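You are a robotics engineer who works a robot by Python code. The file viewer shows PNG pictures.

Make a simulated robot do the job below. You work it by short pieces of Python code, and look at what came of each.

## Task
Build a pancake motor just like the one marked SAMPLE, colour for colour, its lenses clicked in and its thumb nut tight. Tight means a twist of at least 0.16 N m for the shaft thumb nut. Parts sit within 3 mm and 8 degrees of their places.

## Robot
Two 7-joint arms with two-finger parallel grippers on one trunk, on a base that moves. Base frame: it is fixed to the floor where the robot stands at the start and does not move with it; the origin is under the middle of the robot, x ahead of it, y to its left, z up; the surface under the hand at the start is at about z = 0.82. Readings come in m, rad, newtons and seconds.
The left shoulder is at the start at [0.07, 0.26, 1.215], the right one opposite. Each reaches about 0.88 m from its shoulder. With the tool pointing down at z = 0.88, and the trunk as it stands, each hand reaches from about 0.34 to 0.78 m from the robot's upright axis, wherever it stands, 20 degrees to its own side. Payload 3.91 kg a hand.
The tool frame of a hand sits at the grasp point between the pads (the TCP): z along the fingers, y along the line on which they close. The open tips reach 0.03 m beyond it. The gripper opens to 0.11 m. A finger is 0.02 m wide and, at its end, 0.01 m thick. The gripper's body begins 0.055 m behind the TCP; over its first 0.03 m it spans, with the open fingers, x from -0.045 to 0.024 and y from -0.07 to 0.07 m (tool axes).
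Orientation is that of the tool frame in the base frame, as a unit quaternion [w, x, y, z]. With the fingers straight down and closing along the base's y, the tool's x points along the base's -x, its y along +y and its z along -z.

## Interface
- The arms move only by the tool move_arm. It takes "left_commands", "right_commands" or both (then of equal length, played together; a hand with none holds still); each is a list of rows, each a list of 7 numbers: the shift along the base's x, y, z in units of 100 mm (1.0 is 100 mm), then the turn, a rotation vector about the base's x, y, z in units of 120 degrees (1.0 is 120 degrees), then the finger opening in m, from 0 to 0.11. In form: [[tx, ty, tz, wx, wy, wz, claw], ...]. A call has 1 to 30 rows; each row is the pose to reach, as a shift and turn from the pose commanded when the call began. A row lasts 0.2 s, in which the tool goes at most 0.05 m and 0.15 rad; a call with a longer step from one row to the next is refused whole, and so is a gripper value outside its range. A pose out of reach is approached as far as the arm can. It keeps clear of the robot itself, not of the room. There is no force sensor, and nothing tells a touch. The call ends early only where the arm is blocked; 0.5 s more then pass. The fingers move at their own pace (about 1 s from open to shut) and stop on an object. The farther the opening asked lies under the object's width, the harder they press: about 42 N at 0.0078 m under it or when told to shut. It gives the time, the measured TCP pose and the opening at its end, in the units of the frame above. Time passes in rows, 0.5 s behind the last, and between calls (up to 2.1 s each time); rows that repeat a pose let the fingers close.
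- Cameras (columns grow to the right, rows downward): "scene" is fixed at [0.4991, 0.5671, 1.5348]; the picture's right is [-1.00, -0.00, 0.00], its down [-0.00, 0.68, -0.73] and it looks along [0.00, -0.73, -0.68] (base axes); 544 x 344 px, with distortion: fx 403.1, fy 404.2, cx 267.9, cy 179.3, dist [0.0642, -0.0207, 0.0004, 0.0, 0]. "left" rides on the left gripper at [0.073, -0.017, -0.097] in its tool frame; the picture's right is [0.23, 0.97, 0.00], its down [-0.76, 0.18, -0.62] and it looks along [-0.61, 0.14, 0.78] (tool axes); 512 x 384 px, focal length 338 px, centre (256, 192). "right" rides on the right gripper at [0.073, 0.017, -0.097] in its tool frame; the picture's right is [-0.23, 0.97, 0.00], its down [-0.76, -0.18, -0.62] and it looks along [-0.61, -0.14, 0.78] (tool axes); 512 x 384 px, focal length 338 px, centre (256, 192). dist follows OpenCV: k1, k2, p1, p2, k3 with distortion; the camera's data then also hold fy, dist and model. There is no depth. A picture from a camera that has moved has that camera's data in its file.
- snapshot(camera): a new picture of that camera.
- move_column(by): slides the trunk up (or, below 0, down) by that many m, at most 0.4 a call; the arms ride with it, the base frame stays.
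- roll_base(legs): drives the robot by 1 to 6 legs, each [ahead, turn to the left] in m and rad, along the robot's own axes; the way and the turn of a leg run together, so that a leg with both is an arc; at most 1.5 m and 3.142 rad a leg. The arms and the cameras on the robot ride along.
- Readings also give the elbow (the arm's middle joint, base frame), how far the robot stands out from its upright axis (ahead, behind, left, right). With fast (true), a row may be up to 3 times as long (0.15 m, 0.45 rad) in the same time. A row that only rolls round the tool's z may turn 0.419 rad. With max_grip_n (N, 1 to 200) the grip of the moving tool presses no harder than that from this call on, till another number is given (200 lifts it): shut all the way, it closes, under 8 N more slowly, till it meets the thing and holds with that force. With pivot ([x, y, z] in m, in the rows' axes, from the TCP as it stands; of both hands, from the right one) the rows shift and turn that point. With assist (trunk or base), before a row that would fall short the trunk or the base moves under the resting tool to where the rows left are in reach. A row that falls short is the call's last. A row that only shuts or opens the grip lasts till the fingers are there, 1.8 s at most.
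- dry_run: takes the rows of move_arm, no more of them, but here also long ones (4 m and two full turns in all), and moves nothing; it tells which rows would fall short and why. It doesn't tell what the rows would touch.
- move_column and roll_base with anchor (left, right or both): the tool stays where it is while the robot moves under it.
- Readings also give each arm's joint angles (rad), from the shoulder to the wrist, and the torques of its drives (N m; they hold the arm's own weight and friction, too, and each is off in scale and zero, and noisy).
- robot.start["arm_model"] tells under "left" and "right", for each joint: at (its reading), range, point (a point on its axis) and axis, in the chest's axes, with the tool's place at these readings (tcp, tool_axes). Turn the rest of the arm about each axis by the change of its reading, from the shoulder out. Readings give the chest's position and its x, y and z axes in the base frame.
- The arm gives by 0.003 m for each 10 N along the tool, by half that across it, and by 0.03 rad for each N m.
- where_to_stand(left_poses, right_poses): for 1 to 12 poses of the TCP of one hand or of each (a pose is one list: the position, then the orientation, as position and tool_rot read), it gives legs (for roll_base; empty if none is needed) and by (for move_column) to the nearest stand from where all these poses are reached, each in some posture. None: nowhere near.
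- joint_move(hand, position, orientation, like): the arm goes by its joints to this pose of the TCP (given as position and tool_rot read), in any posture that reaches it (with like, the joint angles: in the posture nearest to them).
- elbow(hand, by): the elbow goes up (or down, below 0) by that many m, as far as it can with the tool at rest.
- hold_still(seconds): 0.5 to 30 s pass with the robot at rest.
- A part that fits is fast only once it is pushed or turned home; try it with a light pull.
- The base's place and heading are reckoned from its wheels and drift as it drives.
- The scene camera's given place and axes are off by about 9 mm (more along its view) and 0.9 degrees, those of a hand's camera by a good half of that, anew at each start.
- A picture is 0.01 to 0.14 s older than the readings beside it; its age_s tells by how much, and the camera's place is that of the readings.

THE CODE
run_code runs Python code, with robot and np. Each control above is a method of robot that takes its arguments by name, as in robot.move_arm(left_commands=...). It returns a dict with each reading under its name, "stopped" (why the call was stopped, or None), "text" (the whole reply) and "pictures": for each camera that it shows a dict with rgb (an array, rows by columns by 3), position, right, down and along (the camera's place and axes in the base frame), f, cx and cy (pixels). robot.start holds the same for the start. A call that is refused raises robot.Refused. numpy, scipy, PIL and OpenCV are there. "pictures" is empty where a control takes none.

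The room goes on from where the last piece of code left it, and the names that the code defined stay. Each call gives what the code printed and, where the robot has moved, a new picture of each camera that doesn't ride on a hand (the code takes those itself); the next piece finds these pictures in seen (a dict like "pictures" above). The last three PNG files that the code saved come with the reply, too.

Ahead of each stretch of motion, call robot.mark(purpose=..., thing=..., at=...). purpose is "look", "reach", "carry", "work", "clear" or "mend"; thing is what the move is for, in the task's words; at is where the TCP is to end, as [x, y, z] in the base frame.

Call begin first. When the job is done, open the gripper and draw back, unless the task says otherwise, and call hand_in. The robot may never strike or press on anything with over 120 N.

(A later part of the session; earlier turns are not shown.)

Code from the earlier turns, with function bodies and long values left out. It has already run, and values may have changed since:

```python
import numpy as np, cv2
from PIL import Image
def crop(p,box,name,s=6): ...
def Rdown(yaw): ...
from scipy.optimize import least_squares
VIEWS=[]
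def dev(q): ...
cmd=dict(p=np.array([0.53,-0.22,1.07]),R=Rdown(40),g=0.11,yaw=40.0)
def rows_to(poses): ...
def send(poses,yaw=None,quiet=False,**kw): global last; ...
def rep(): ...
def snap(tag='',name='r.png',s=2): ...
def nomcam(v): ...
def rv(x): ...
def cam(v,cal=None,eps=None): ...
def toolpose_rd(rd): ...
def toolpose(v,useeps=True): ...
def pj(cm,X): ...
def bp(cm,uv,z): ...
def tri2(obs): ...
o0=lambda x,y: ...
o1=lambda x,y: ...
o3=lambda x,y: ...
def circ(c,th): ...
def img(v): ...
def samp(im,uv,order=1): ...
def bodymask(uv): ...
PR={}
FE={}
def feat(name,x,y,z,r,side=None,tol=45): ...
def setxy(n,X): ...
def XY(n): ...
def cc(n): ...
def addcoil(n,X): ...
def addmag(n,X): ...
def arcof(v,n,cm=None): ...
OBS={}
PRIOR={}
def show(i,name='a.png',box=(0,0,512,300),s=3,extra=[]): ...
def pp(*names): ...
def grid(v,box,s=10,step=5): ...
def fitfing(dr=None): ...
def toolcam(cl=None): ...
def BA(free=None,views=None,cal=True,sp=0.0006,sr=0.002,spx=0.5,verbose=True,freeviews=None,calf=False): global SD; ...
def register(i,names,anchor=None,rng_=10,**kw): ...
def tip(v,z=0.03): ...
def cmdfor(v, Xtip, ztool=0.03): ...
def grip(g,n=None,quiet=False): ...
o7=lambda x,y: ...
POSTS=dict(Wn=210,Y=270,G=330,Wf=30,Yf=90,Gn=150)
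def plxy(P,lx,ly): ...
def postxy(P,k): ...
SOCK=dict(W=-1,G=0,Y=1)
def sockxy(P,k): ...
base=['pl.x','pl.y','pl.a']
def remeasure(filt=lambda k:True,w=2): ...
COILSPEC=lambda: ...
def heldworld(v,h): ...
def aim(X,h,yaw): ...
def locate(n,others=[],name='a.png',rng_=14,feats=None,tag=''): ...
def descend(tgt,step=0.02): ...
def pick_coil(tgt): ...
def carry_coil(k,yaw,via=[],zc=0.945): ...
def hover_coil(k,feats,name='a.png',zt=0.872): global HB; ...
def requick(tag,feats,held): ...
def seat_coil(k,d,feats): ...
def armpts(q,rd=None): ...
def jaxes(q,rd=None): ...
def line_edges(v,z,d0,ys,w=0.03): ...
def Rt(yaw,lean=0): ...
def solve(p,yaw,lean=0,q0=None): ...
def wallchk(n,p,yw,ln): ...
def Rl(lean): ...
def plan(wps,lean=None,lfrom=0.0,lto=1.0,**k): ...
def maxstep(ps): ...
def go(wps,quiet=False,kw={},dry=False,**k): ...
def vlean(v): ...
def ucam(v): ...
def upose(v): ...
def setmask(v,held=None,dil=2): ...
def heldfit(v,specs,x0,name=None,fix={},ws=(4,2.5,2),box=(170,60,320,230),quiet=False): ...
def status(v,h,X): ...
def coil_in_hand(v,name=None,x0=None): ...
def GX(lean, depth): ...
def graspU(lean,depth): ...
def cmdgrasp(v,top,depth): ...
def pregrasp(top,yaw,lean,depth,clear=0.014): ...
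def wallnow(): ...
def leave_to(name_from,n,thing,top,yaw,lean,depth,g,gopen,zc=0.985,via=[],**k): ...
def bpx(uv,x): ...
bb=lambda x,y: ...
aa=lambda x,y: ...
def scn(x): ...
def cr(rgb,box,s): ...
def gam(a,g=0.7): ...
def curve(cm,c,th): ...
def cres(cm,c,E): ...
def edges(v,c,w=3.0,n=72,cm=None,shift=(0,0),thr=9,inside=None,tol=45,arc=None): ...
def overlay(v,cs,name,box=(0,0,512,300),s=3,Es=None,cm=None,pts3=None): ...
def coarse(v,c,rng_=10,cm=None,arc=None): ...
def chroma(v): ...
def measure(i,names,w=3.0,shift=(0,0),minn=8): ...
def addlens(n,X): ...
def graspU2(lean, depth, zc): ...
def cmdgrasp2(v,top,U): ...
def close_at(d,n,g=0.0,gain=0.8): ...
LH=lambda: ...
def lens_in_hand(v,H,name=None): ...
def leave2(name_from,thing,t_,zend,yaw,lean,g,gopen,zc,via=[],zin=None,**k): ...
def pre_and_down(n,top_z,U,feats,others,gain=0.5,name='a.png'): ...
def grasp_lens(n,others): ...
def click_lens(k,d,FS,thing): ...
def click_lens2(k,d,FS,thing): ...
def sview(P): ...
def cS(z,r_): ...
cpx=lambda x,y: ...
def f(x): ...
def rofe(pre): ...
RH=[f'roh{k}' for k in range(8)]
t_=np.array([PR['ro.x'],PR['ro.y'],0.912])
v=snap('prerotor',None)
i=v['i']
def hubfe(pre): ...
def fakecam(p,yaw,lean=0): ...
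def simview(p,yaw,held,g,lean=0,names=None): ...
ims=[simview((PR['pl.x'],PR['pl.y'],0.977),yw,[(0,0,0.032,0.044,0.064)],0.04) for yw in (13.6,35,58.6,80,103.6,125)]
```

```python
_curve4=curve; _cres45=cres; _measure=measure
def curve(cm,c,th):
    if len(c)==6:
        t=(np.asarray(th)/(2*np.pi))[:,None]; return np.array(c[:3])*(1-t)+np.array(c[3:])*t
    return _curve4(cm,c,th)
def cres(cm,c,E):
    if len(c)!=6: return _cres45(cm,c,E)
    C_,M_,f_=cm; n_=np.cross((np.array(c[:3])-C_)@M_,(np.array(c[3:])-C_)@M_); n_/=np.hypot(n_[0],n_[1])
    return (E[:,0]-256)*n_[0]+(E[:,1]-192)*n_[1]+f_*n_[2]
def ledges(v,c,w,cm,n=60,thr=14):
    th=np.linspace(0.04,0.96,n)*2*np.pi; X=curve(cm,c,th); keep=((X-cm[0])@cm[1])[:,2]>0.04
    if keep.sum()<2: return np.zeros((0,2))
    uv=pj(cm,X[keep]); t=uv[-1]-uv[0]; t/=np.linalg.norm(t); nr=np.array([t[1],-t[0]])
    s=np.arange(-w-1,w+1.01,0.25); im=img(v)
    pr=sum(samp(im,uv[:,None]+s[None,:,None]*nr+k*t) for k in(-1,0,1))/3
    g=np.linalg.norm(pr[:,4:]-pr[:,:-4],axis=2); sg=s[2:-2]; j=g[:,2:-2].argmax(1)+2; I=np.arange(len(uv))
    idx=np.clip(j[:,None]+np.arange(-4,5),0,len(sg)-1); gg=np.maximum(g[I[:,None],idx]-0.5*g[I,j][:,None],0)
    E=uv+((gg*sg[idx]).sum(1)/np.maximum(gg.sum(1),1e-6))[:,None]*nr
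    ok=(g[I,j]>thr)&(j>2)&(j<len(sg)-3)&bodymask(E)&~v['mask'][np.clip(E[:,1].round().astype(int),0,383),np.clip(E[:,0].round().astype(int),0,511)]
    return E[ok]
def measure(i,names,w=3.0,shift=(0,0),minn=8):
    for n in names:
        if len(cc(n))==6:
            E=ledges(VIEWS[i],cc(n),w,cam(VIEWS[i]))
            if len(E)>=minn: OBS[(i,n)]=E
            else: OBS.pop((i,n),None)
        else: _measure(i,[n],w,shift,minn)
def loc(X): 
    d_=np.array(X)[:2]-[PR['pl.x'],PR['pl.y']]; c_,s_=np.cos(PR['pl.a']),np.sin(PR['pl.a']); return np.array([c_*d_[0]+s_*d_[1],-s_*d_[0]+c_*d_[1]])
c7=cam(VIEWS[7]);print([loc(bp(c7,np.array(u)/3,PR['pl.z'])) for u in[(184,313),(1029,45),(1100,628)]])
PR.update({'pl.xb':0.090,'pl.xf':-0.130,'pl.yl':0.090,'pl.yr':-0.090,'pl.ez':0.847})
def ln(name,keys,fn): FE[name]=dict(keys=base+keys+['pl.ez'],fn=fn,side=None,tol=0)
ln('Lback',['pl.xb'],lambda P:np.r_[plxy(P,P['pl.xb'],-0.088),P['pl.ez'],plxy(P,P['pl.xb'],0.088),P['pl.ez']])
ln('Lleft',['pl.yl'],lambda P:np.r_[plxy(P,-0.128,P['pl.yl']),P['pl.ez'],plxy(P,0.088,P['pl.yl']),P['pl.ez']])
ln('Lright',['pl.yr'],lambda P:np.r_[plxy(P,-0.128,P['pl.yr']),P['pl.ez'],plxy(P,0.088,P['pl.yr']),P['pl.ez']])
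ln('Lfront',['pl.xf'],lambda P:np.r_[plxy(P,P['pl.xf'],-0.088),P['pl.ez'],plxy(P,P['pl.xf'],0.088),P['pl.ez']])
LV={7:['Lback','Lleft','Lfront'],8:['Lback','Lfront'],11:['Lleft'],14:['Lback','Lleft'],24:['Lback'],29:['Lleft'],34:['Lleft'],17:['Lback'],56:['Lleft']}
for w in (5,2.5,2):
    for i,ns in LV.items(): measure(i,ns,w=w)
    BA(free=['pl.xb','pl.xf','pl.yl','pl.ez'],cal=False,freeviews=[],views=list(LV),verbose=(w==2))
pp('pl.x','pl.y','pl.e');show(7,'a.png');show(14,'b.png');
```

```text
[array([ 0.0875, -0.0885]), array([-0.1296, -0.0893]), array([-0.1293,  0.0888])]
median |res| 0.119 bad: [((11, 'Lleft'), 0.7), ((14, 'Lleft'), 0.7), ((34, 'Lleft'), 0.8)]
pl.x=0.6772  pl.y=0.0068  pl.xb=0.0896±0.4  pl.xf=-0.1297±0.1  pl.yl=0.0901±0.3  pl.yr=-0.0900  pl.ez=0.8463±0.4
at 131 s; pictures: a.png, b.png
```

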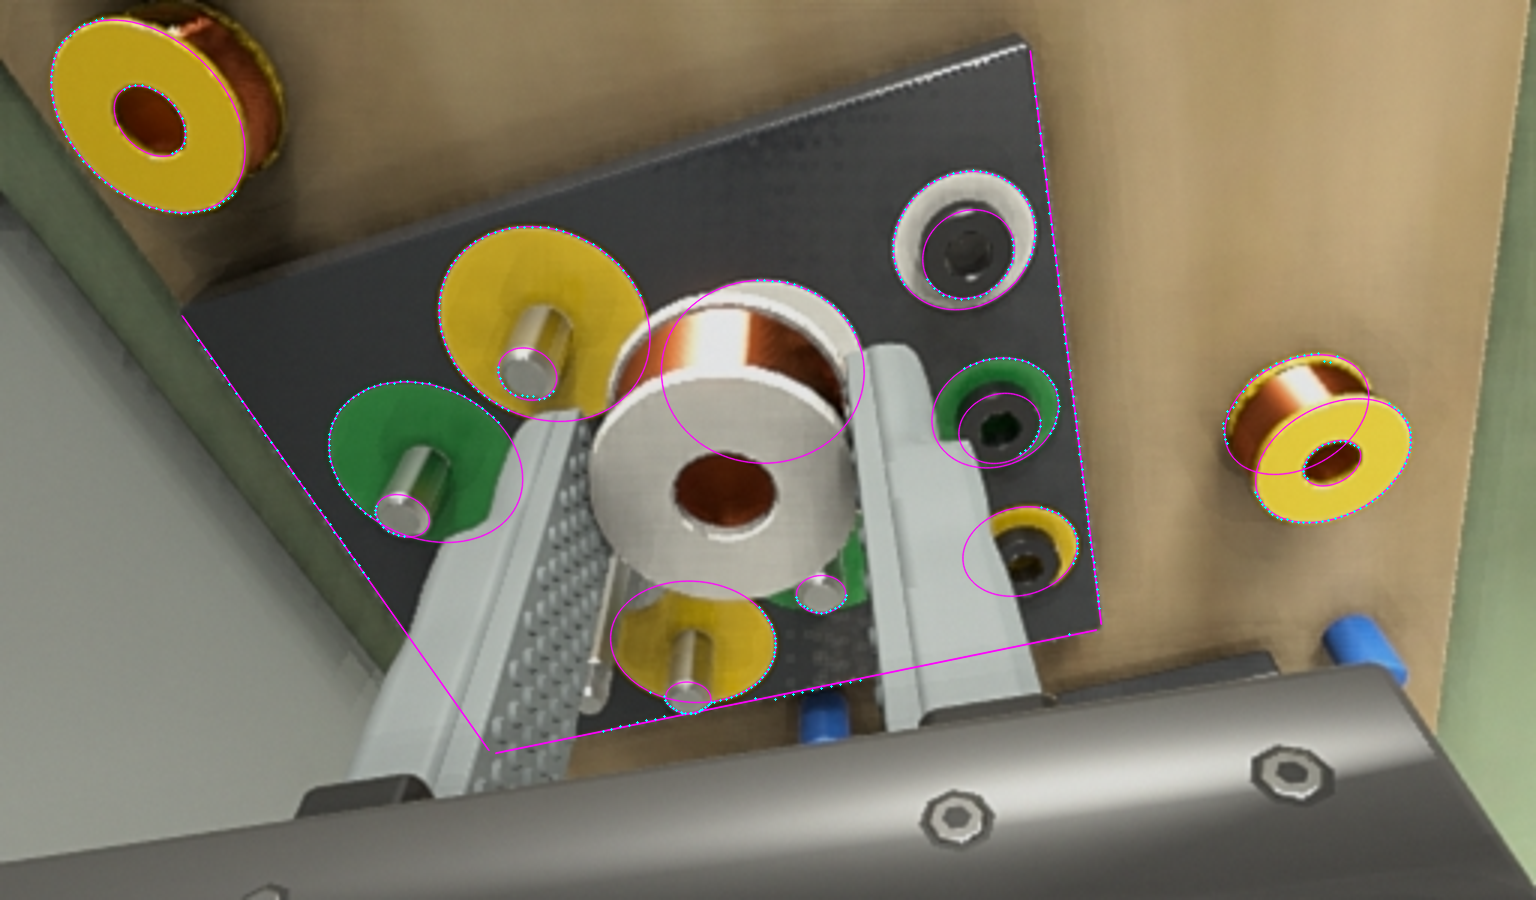

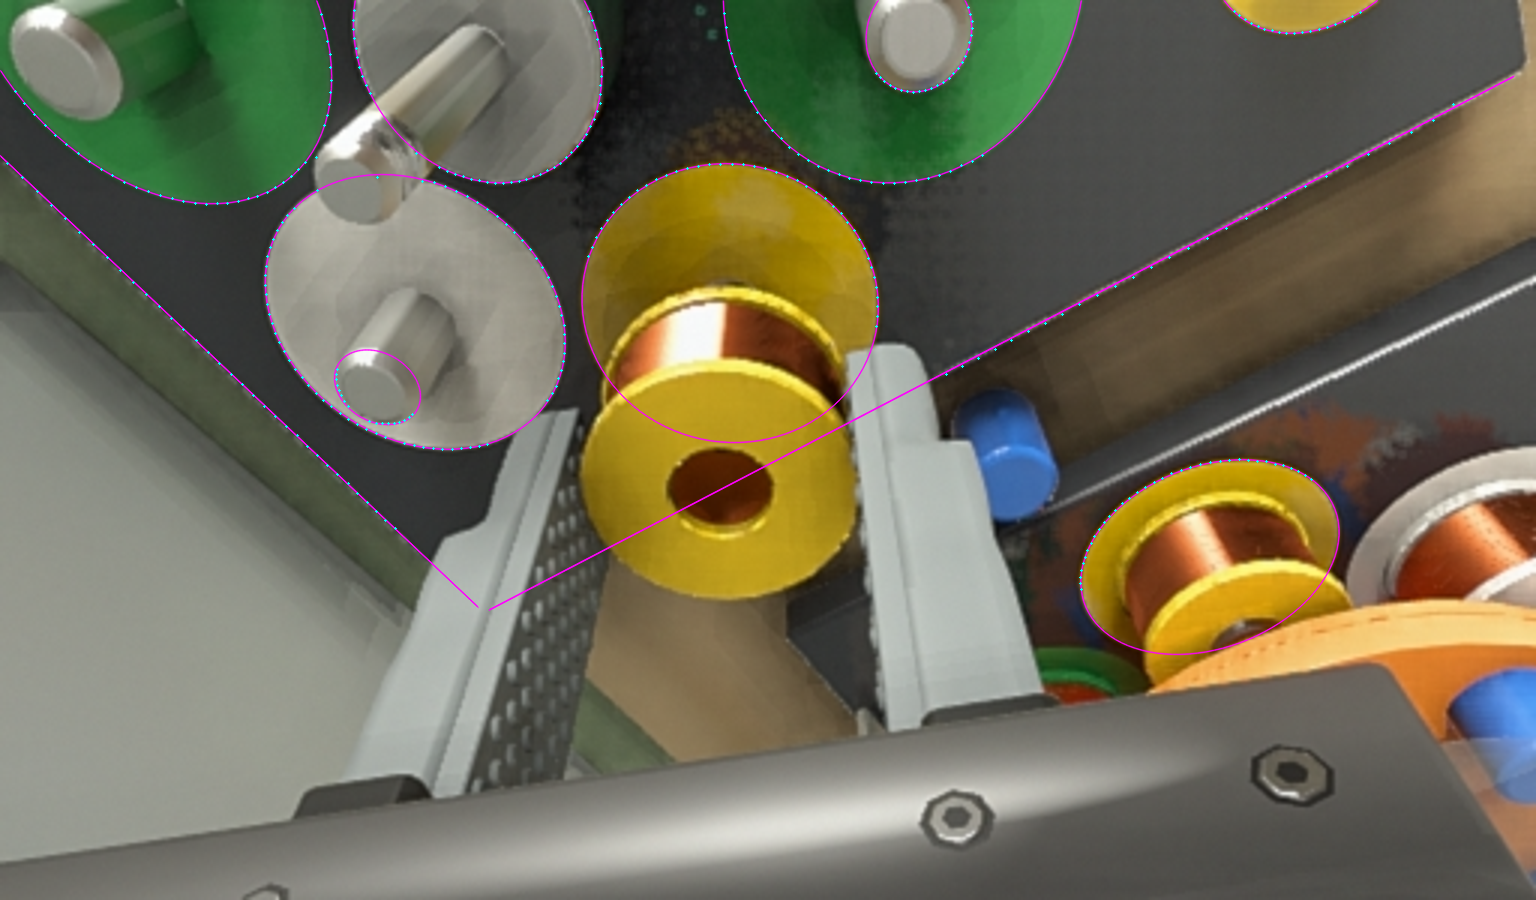

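```python
for k in [k for k in OBS if k[1]=='Lleft']: OBS.pop(k)
RU=np.array([0,0,0.032]);RX=lambda:np.array([PR['ro.x'],PR['ro.y'],PR['ro.z']])
t1=cmdgrasp2(VIEWS[67],RX(),RU);t0=aim(RX(),RU,15);print(t1,t0)
descend(t0+0.5*(t1-t0)+[0,0,0.0005])
v=requick('downrotor',RH+['rotop','rohub','ropock','robore','blue1','blue1b'],None);d=status(v,RU,RX());show(v['i'],'a.png');
```

```text
[ 0.5755 -0.4564  0.8765] [ 0.5734 -0.4555  0.8763]
view 68 downrotor
true-cmd mm [-1.03 -0.3  -2.16] tilt [ 0.0004 -0.002  -0.0012] target-held mm [-0.08  0.74  1.54]
at 132 s; pictures: scene, a.png
```

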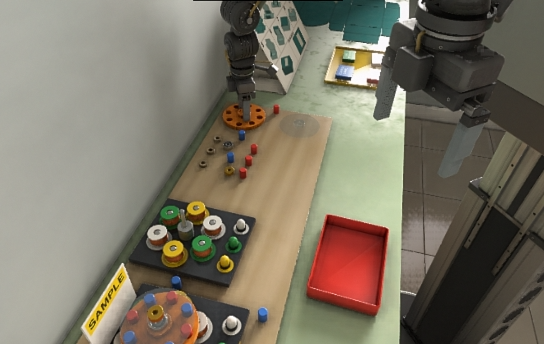

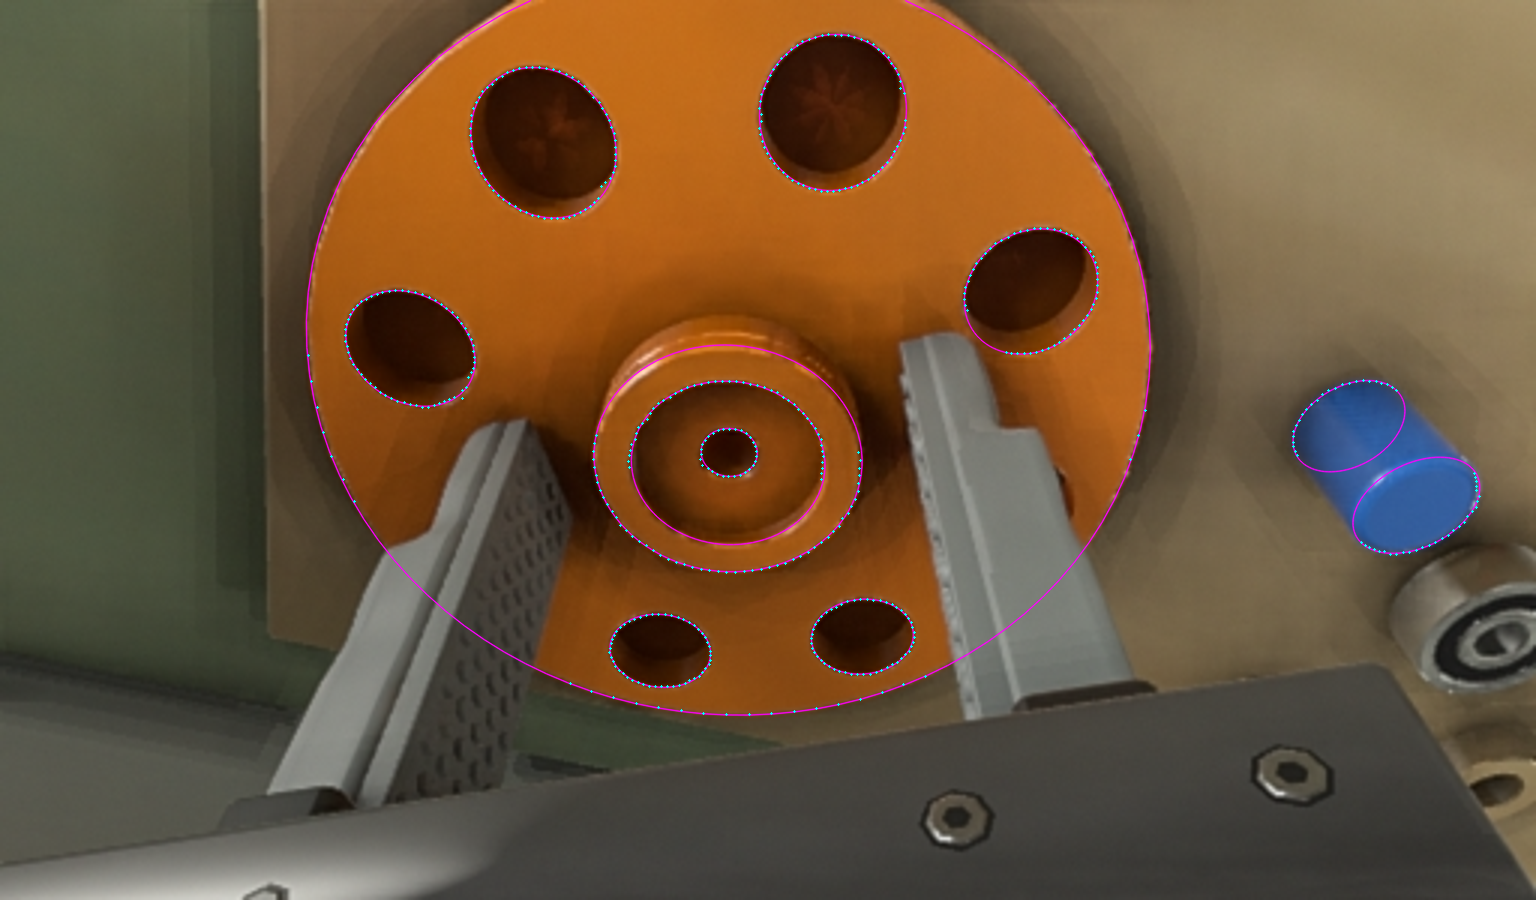

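```python
close_at([d[0],d[1],0.001],45)
def rotor_specs():
    out=[(np.array([PR['ro.R']*np.cos(k*np.pi/4),PR['ro.R']*np.sin(k*np.pi/4),0,PR['ro.hr']]),None) for k in range(8)]
    out+=[(np.array([0,0,PR['ro.hubz'],PR['ro.hubr']]),(85,90)),(np.array([0,0,PR['ro.hubz'],PR['ro.pr']]),(-95,100)),(np.array([0,0,PR['ro.fz'],PR['ro.br']]),None)]
    return out
FLIP=Rdown(0).as_matrix()
def objfit(v,specs,x0,name=None,ws=(4,2.5,1.8),tiltsd=0.02,thr=9,box=(60,0,420,270),im=None,zsd=None):
    # x=(pos in upright tool frame, spin, tiltx, tilty); object frame z up
    C_,M_,f_=ucam(v); vv=dict(rgb=v['rgb'],mask=v['fmask']); x=np.array(x0,float)
    if im is not None: vv['f32']=im
    def ocam(x):
        Ro=rv([x[4],x[5],0])@FLIP@rv([0,0,x[3]]); return (Ro.T@(C_-x[:3]),Ro.T@M_,f_)
    for w in ws:
        cm=ocam(x); Es=[edges(vv,c_,w=w,cm=cm,tol=0,arc=a_,n=int(np.clip(c_[3]*8000,30,140)),thr=thr) for c_,a_ in specs]
        def f(x):
            cm=ocam(x); return np.concatenate([cres(cm,c_,E) for (c_,_),E in zip(specs,Es) if len(E)>5]+[np.repeat(np.r_[x[4:]/tiltsd,(x[3]-x0[3])/1.0,(x[2]-x0[2])/(zsd or 1.0)],9)*0.3])
        s=least_squares(f,x,loss='cauchy',f_scale=0.5,x_scale=[0.001]*3+[0.01]*3); x=s.x
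    print('object in hand mm',(x[:3]*1000).round(2),'spin deg',np.degrees(x[3]).round(2),'tilt',x[4:].round(4),'res',np.median(np.abs(s.fun)).round(2),[len(E) for E in Es])
    if name: overlay(vv,[c_ for c_,_ in specs],name,box,4,Es,cm=ocam(x))
    return x
v=snap('grasprotor',None);setmask(v)
xr=objfit(v,rotor_specs(),[0,0,0.0315,PR['ro.a']-np.radians(15),0,0],'a.png')
```

```text
t 133.3 pos [ 0.5736 -0.4575  0.8777] err mm [-0.8 -2.1  0. ] rot [ 0.    -0.002  0.001] gap 0.0396 
  q [ 1.126  1.459 -2.044  1.536 -0.653 -0.019  1.833] tq [ 7.71 10.34  5.36 -1.49  0.08 -0.39 -0.01]
view 69 grasprotor
object in hand mm [ 0.04  0.24 31.35] spin deg 15.42 tilt [-0.0023  0.0015] res 0.13 [39, 21, 74, 74, 73, 74, 0, 64, 46, 61, 34]
at 133 s; pictures: scene, a.png
```

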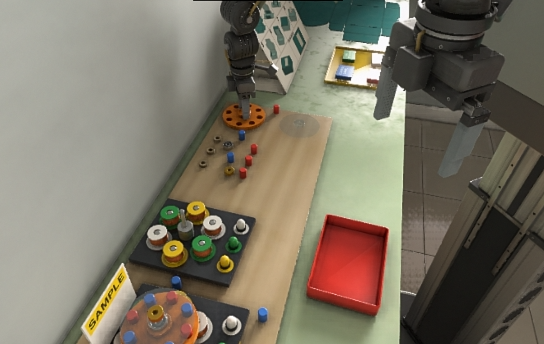

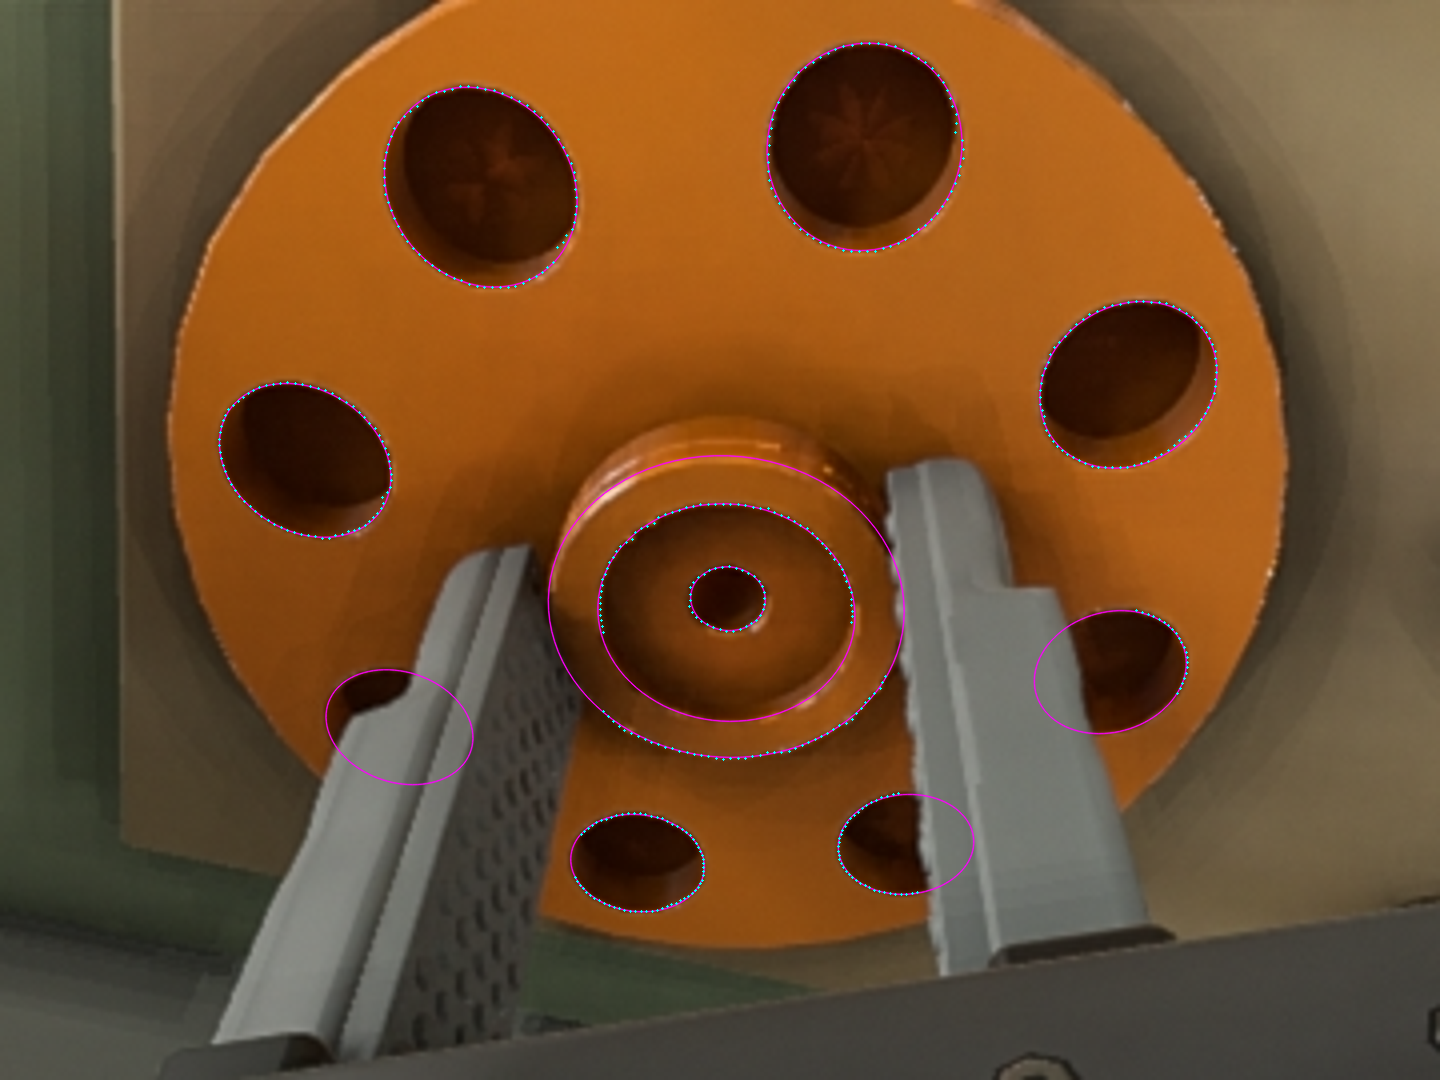

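```python
HR=xr[:3]+[0,0,0.012];yawR=np.degrees(PR['pl.a'])+90-np.degrees(xr[3]);print(yawR)
SH=lambda z:np.array([PR['pl.x'],PR['pl.y'],z])
t_=aim(SH(PR['pl.sz']+0.006),HR,yawR)
robot.mark(purpose='carry',thing='rotor',at=[float(t_[0]),float(t_[1]),0.92])
go([np.r_[cmd['p'][:2],0.95],(0.645,-0.15,1.0),np.r_[t_[:2],1.0],t_],yaw=yawR,rad=0.03,yfrom=0.15,yto=0.85,step=0.035)
```

```text
58.50890008444056
t 138.0 pos [0.6778 0.006  0.9783] err mm [ 0.4 -0.7  1.4] rot [ 0.002 -0.003  0.001] gap 0.0396 
  q [ 1.473  0.541 -1.857  1.44  -1.225 -0.045  1.897] tq [24.47  1.47  7.93 -0.91  0.06 -0.43  0.04]
at 138 s; pictures: scene
```

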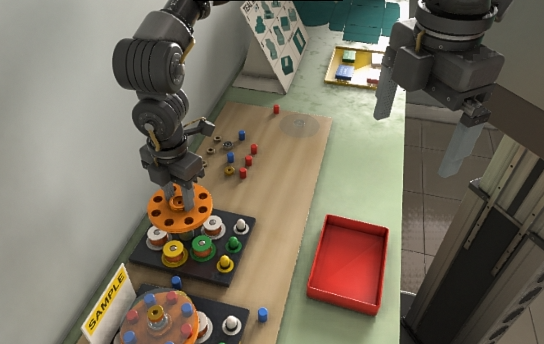

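```python
for k in SOCK:
    FE['ld'+k]=dict(keys=base+['pl.sa','pl.sb','pl.lz','lens_r'],fn=lambda P,k=k:np.array(sockxy(P,k)+[P['pl.lz'],P['lens_r'],1]),side=('top',80),tol=0)
PR['pl.lz']=PR['pl.kz']+0.0007+PR['lens_z']-PR['lens_z0']
measure(56,['ldG'],w=2);measure(59,['ldG'],w=2);BA(free=['pl.lz'],cal=False,freeviews=[],views=[56,59],verbose=False);pp('pl.lz')
RHELD=lambda:[(xr[0],xr[1],xr[2],xr[2]+0.012,0.0645)]
FR=['spY','spG','ldY','ldG','SpadY','SpadWn','SspW','Lback','Lfront']
v=requick('hoverrotor',FR,RHELD());xr=objfit(v,rotor_specs(),xr);HR=xr[:3]+[0,0,0.012]
d=status(v,HR,SH(PR['pl.sz']));show(v['i'],'a.png');print(v['eps']*1000)
```

```text
pl.lz=0.8661±0.1
view 70 hoverrotor
object in hand mm [ 0.06  0.33 31.39] spin deg 15.41 tilt [-0.0007  0.0017] res 0.13 [39, 21, 74, 74, 74, 74, 0, 64, 46, 61, 34]
true-cmd mm [0.16 0.55 1.04] tilt [ 0.0001 -0.0056  0.0009] target-held mm [-0.32 -0.58 -7.  ]
[-0.012  -0.5088  0.0425  0.541   0.2438 -0.3076]
at 138 s; pictures: a.png
```

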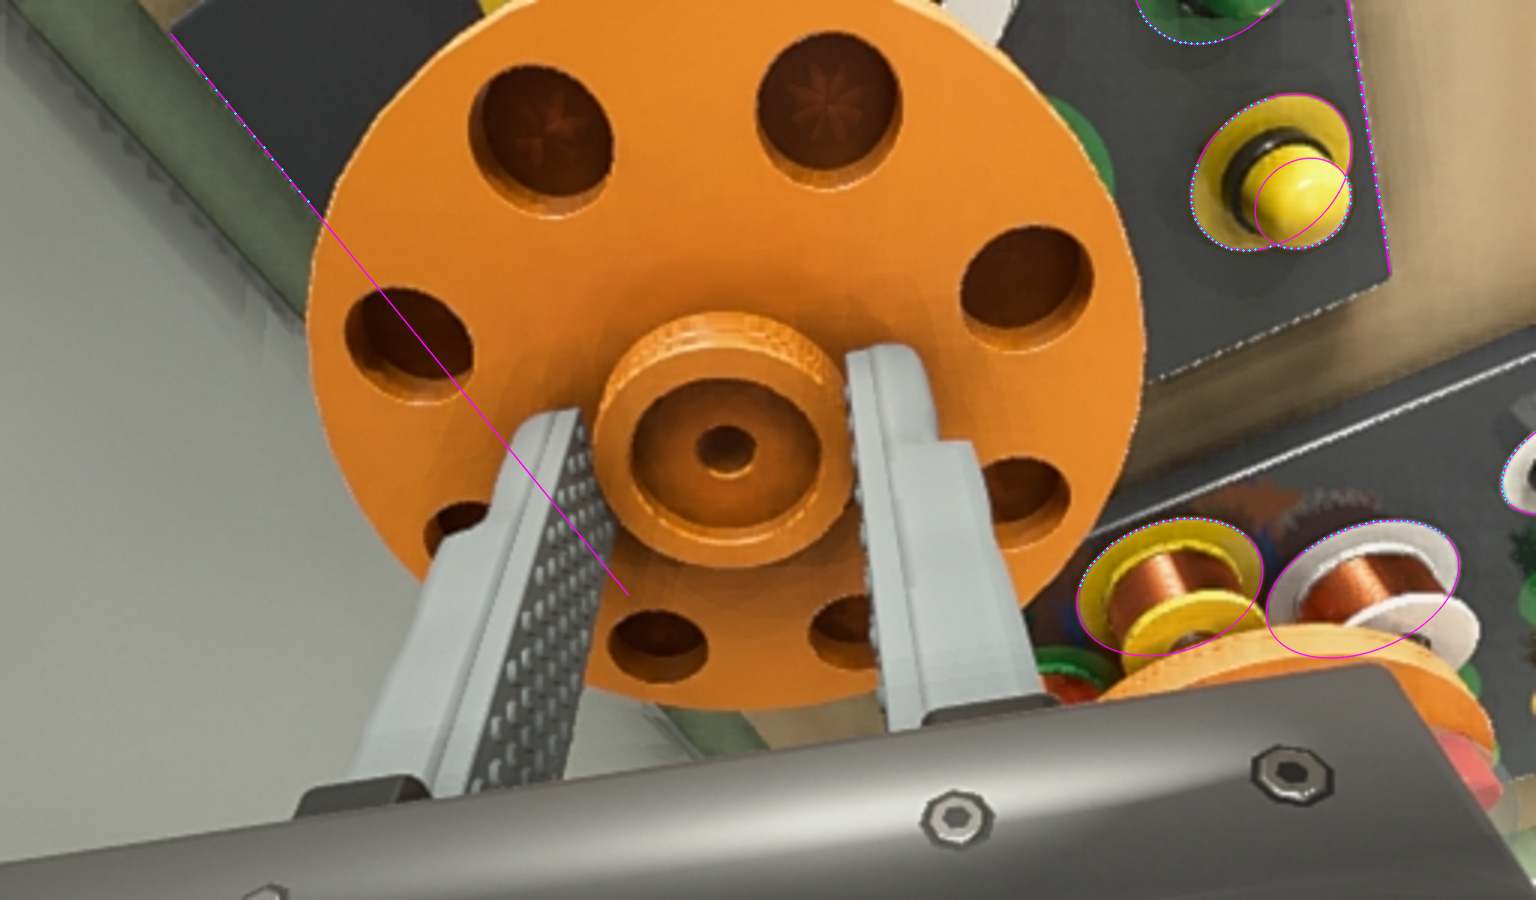

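```python
p0=cmd['p']+[d[0]*0.9,d[1]*0.9,0];g0=-d[2]
send([(p0+[0,0,-dz],cmd['R'],0.0) for dz in [0.0015,0.0045,g0,g0+0.0025,g0+0.005]])
v=requick('inrotor',FR,RHELD());xr=objfit(v,rotor_specs(),xr);HR=xr[:3]+[0,0,0.012]
d=status(v,HR,SH(PR['pl.sz']));show(v['i'],'a.png',s=2);
```

```text
t 139.5 pos [0.6753 0.0053 0.9655] err mm [-1.8 -0.9  0.6] rot [ 0.002 -0.003  0.001] gap 0.0396 
  q [ 1.452  0.538 -1.861  1.426 -1.206 -0.058  1.887] tq [24.33  1.41  7.47 -0.84 -0.13 -0.44  0.04]
view 71 inrotor
object in hand mm [ 0.06  0.33 31.39] spin deg 15.4 tilt [-0.0005  0.0019] res 0.13 [39, 21, 74, 74, 73, 74, 0, 64, 46, 61, 34]
true-cmd mm [-0.32 -0.13  1.43] tilt [ 0.0011 -0.0059  0.    ] target-held mm [0.43 0.59 4.61]
at 140 s; pictures: scene, a.png
```

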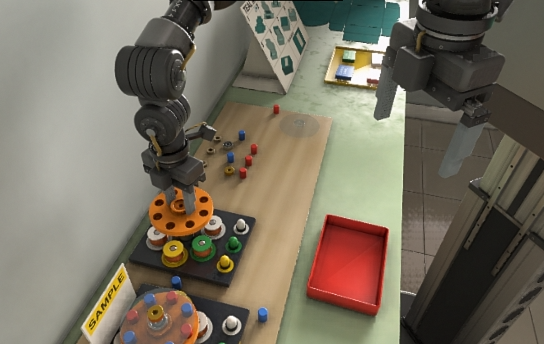

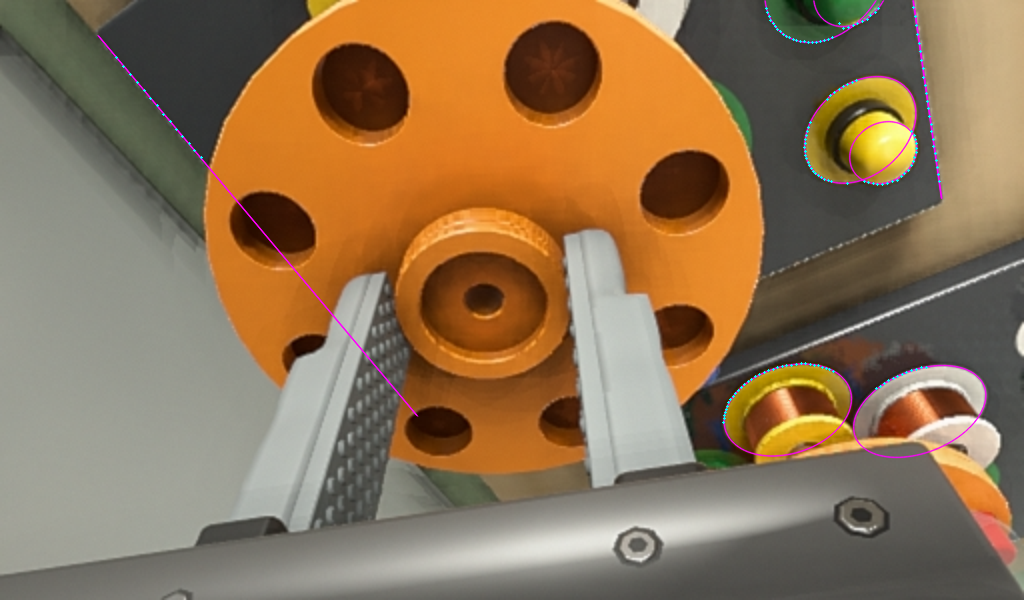

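```python
dz=(PR['pl.sz']-d[2])-PR['pl.hz'];print(dz)
p0=cmd['p']+[d[0]*0.7,d[1]*0.7,0]
send([(p0+[0,0,-dz*f_],cmd['R'],0.0) for f_ in [0.08,0.22,0.4,0.58,0.76,0.89,0.97,1.0]])
v=requick('seatrotor',FR,RHELD());xr=objfit(v,rotor_specs(),xr);HR=xr[:3]+[0,0,0.012]
d=status(v,HR,SH(PR['pl.hz']));show(v['i'],'a.png',s=3);
```

```text
0.04648539175230093
t 141.4 pos [0.6766 0.0053 0.921 ] err mm [-0.8 -1.3  2.6] rot [ 0.002 -0.003  0.001] gap 0.0396 
  q [ 1.368  0.496 -1.899  1.311 -1.115 -0.072  1.822] tq [21.59  0.59  6.8  -0.5   0.82 -0.27 -0.02]
view 72 seatrotor
object in hand mm [ 0.09  0.32 31.36] spin deg 15.41 tilt [-0.0016  0.0059] res 0.13 [39, 21, 74, 74, 73, 74, 0, 64, 42, 61, 28]
true-cmd mm [-0.35  0.26  2.73] tilt [ 0.0001 -0.0063 -0.0006] target-held mm [ 0.16 -0.14 -1.32]
at 141 s; pictures: scene, a.png
```

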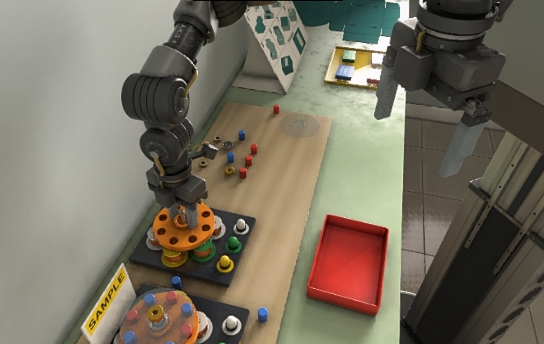

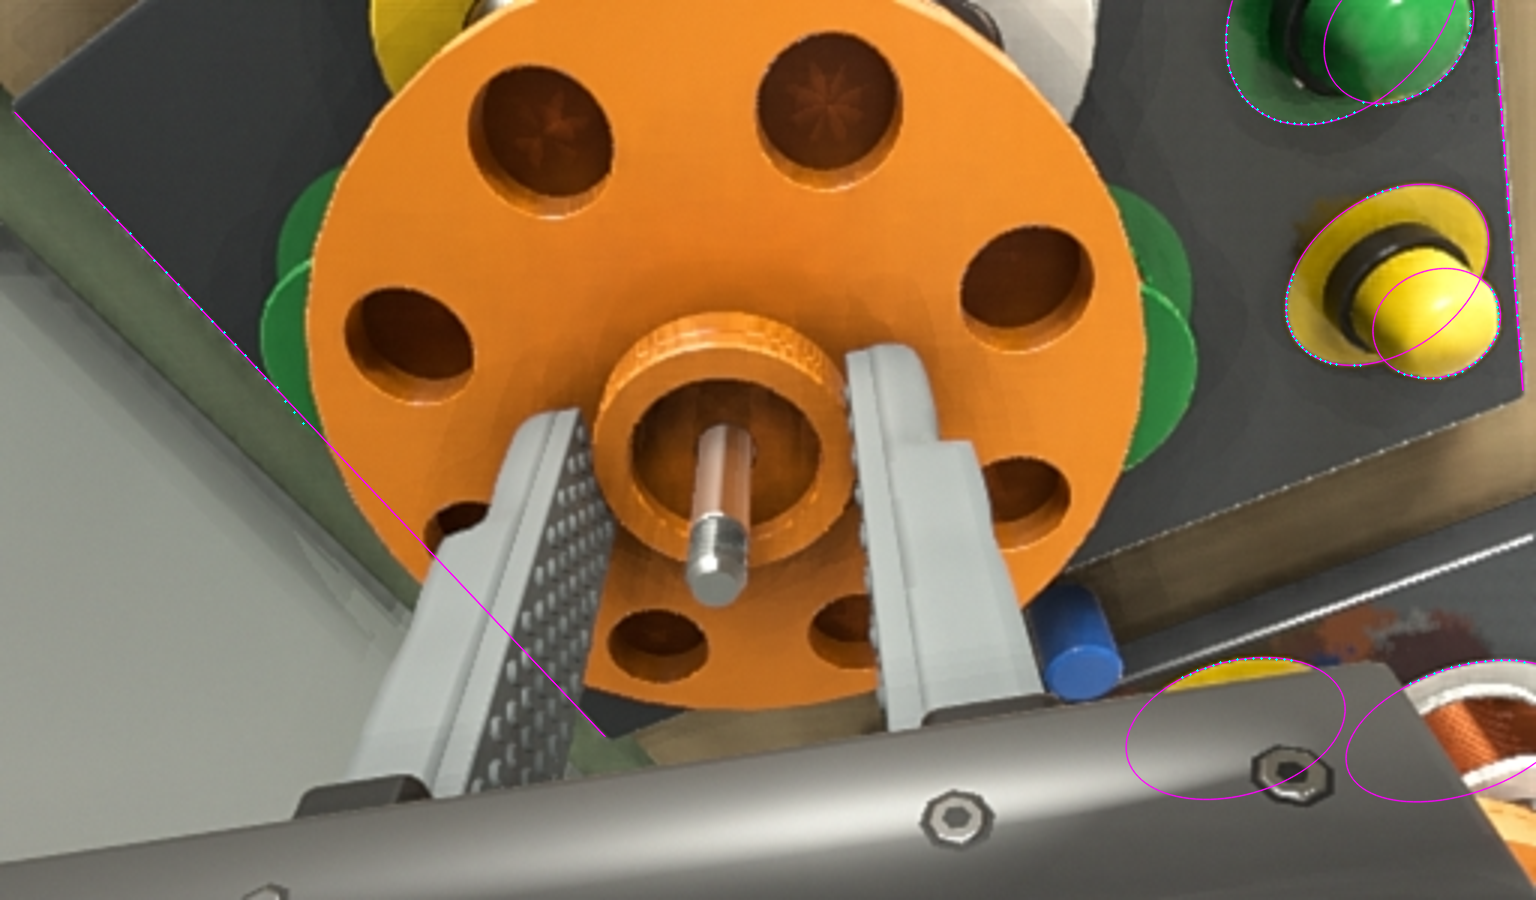

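```python
PR.update({'rp.x':PR['pl.x'],'rp.y':PR['pl.y'],'rp.z':0.8897,'rp.a':PR['pl.a']});rofe('rp');hubfe('rp')
BU=np.array([0,0,0.03-0.006]);BTOP=PR['bear_z']+0.0004
t_=aim(np.r_[XY('bear'),BTOP+0.006+0.024],BU,2)
leave2('rotor','bearing',t_,0.868,2,0,0.042,0.054,0.985,via=[(0.655,-0.08,0.985)],yfrom=0.3,gfrom=0.4,rad=0.025)
```

```text
t 146.9 pos [ 0.6114 -0.3157  0.8974] err mm [-0.  -0.9 -0.9] rot [-0.     0.002  0.001] gap 0.0424 
  q [ 1.18   1.269 -1.866  1.686 -0.916 -0.183  2.353] tq [13.27  8.15  6.77  0.17 -0.01 -0.4   0.06]
wall ext [0.673 0.75  0.729]
at 147 s; pictures: scene
```

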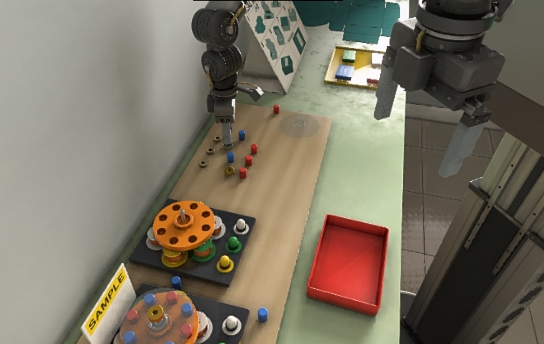

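```python
OT=['blue1','blue1b','blue2','blue2b']
d=pre_and_down('bear',BTOP,BU,['bear','bear2','bear3'],OT)
```

```text
view 73 prebear
shift [1. 1.] eps [-0.8 -0.2  0.3  0.9  1.2 -1.2] good True
view 74 downbear
true-cmd mm [-0.9  -2.48 -1.24] tilt [-0.0004  0.0024 -0.0024] target-held mm [0.57 1.72 0.64]
at 148 s; pictures: scene, b.png, a.png
```

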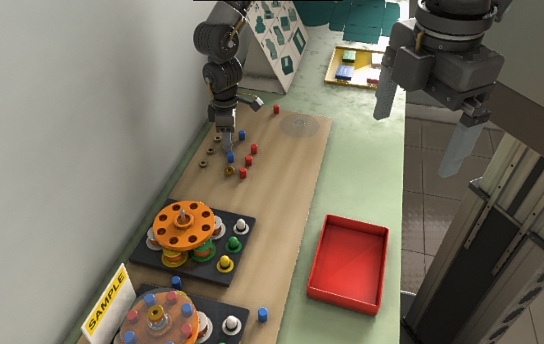

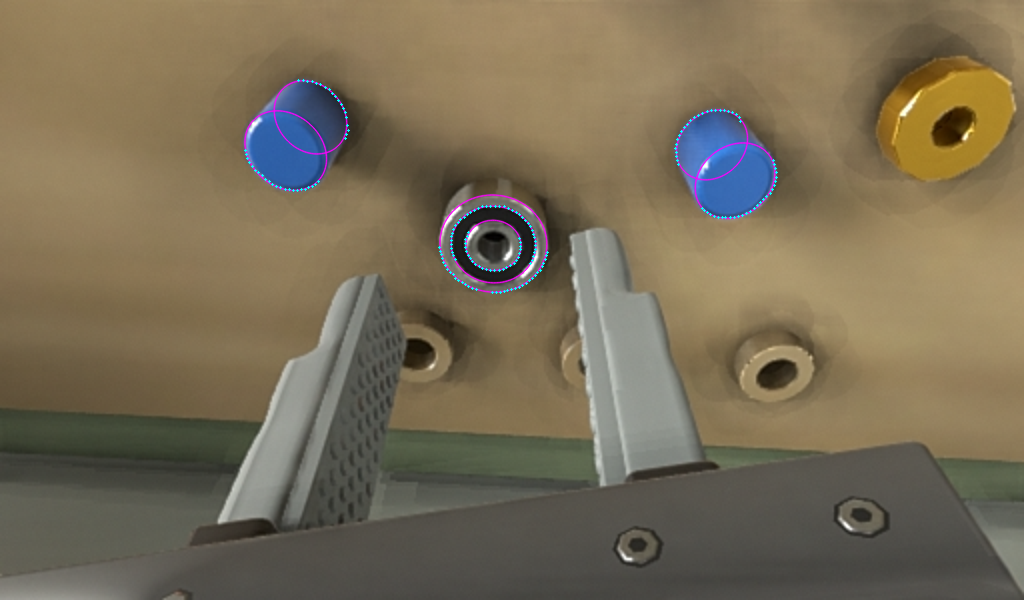

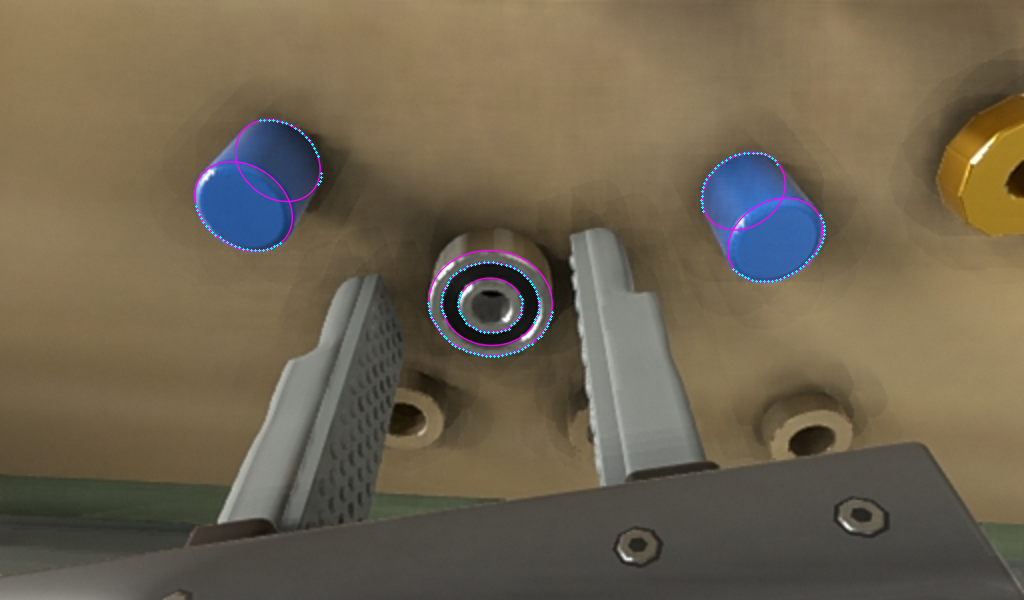

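```python
def close_at(d,n,g=0.0,gain=0.8):
    p=cmd['p']+np.array(d)*gain
    return send([(p,cmd['R'],cmd['g']),(p,cmd['R'],g)] if np.linalg.norm(d)>0.0009 else [(cmd['p'],cmd['R'],g)],max_grip_n=n)
close_at(d,30)
def grasp_measure(n,feats,others,ztop,name='b.png'):
    v=requick('grasp'+n,others,None);i=v['i']
    keep=XY(n)
    sub={}
    for w in (3,2,1.5):
        measure(i,feats,w=w); BA(free=[n+'.x',n+'.y'],views=[i],cal=False,freeviews=[i],sp=0.001,verbose=False)
    P_,A_=upose(v);H=A_.T@(np.r_[XY(n),ztop]-P_);print('top in hand',(H*1000).round(2),'moved',((XY(n)-keep)*1000).round(1),'eps',(v['eps']*1000).round(1))
    show(i,name,s=2)
    for f_ in feats: OBS.pop((i,f_),None)
    setxy(n,keep)
    return H
HT=grasp_measure('bear',['bear','bear2','bear3'],OT,PR['bear_z'])
BSPEC=lambda:[(0,PR['bear_r'],(85,85),0),(0,PR['bear_r2'],(-95,120),30),(0,PR['bear_r3'],(85,120),0)]
hx=heldfit(VIEWS[-1],BSPEC(),HT,ws=(2,1.5))
BH=PR['bear_z']-0.8323;print(BH)
HBr=HT+[0,0,BH]
t_=aim(SH(PR['pl.sz']+0.006),HBr,35)
robot.mark(purpose='carry',thing='bearing',at=[float(t_[0]),float(t_[1]),0.931])
go([np.r_[cmd['p'][:2],0.94],(0.655,-0.12,0.992),np.r_[t_[:2],0.992],t_],yaw=35,rad=0.03,yfrom=0.15,yto=0.85)
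```

```text
t 149.5 pos [ 0.6115 -0.3146  0.8697] err mm [-0.8 -1.9  0.3] rot [-0.     0.002  0.001] gap 0.0266 
  q [ 1.114  1.222 -1.873  1.616 -0.843 -0.182  2.33 ] tq [12.78  8.32  6.07 -0.14  0.07 -0.3   0.  ]
view 75 graspbear
top in hand [-1.06  0.23 25.22] moved [ 0.3 -0.3] eps [-1.3  0.2 -0.4  0.5  0.7 -1.3]
held (mm) [-0.71  0.37 24.64] res 0.18 n [19, 38, 59]
0.011588500417114123
t 152.7 pos [0.6772 0.0043 0.9701] err mm [ 0.8 -1.7 -0.2] rot [-0.003 -0.005 -0.002] gap 0.0266 
  q [ 1.421  0.545 -1.801  1.414 -1.248 -0.082  2.278] tq [23.72  1.52  7.67 -0.4   0.08 -0.46  0.08]
at 153 s; pictures: scene, b.png
```

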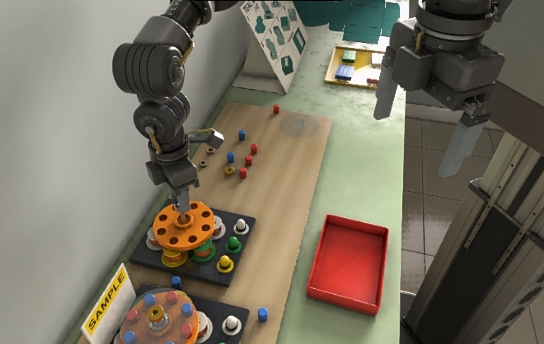

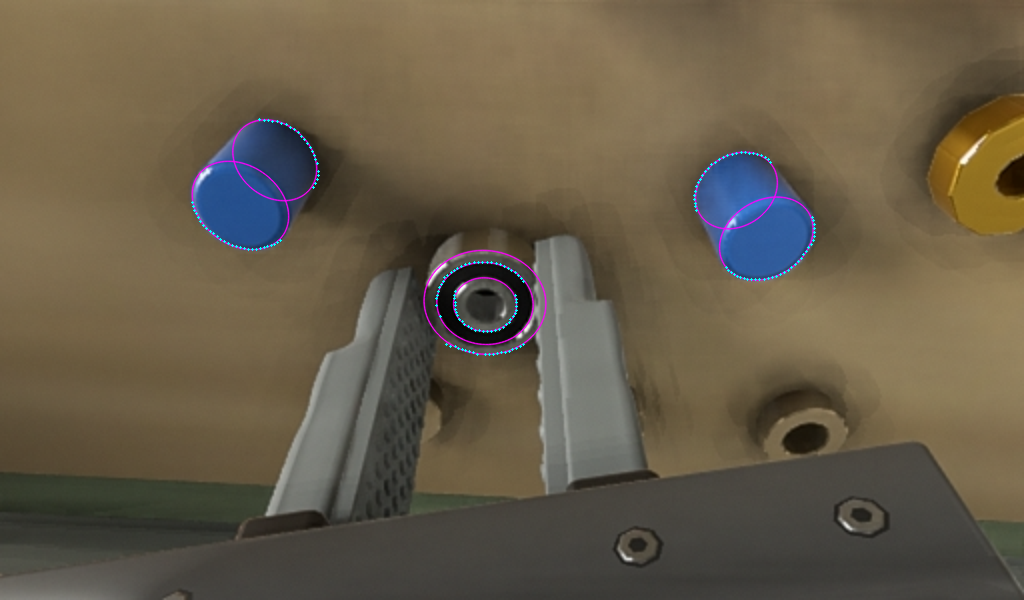

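```python
RPH=[f'rph{k}' for k in range(8)]
BHELD=lambda:[(HT[0],0,HT[2],HT[2]+BH,0.0145)]
FB=['Lback','cG','cYf','cGn','cY','spY','ldY','SpadY','blue3','blue3b']
def reg_rotor(tag,feats,held,pockets=None,freeR=True):
    v=snap(tag,None);i=v['i'];setmask(v,held)
    pk=RPH if pockets is None else pockets
    for w in (4,2.5,2):
        measure(i,feats+pk+['rptop'],w=w)
        r_=BA(free=['rp.x','rp.y','rp.a','rp.z'] if freeR else [],views=[i],cal=False,sp=0.001,verbose=False)
    print({k_[1]:(len(x),round(float(np.median(np.abs(x))),2)) for k_,x in r_.items()})
    print('rotor off-centre mm',((np.array([PR['rp.x']-PR['pl.x'],PR['rp.y']-PR['pl.y']]))*1000).round(2),'z',round(PR['rp.z'],4),'angle',np.degrees(PR['rp.a']-PR['pl.a']).round(2),'eps',(v['eps']*1000).round(1))
    return v
# blue3 from earlier views
for w in (4,2.5,2):
    for i in (14,15,24,72): measure(i,['blue3','blue3b'],w=w)
    BA(free=['blue3.x','blue3.y'],views=[14,15,24,72],cal=False,freeviews=[],verbose=False)
pp('blue3')
for n in POSTS: FE['c'+n]['tol']=35
PRIOR.update({'rp.x':(PR['pl.x'],0.0004),'rp.y':(PR['pl.y'],0.0004),'rp.z':(0.8895,0.0005)})
v=reg_rotor('hoverbear',['Lback','spY','ldY','SpadY','blue3','blue3b'],BHELD())
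hx=heldfit(v,BSPEC(),HT,fix={2:(HT[2],0.0003)},ws=(2,1.5))
d=status(v,hx+[0,0,BH],SH(PR['pl.sz']));show(v['i'],'a.png',extra=[cc('shaft')]);
```

```text
blue3.x=0.6794±0.1  blue3.y=0.1246±0.1
view 76 hoverbear
{'Lback': (40, 0.18), 'spY': (21, 0.05), 'SpadY': (35, 0.09), 'blue3': (17, 0.25), 'blue3b': (13, 0.09), 'rph2': (12, 0.07), 'rph3': (48, 0.1), 'rph4': (54, 0.13), 'rph5': (32, 0.13), 'rph6': (51, 0.12), 'rph7': (45, 0.12), 'rptop': (28, 0.19)}
rotor off-centre mm [-0.19  0.39] z 0.8899 angle 0.05 eps [-1.6  0.  -0.1  0.   0.   1.3]
held (mm) [-0.87  0.28 25.02] res 0.18 n [21, 39, 59]
true-cmd mm [ 0.25 -1.18 -0.42] tilt [-0.0027 -0.0037 -0.0029] target-held mm [-0.21  1.34 -5.77]
at 153 s; pictures: a.png
```

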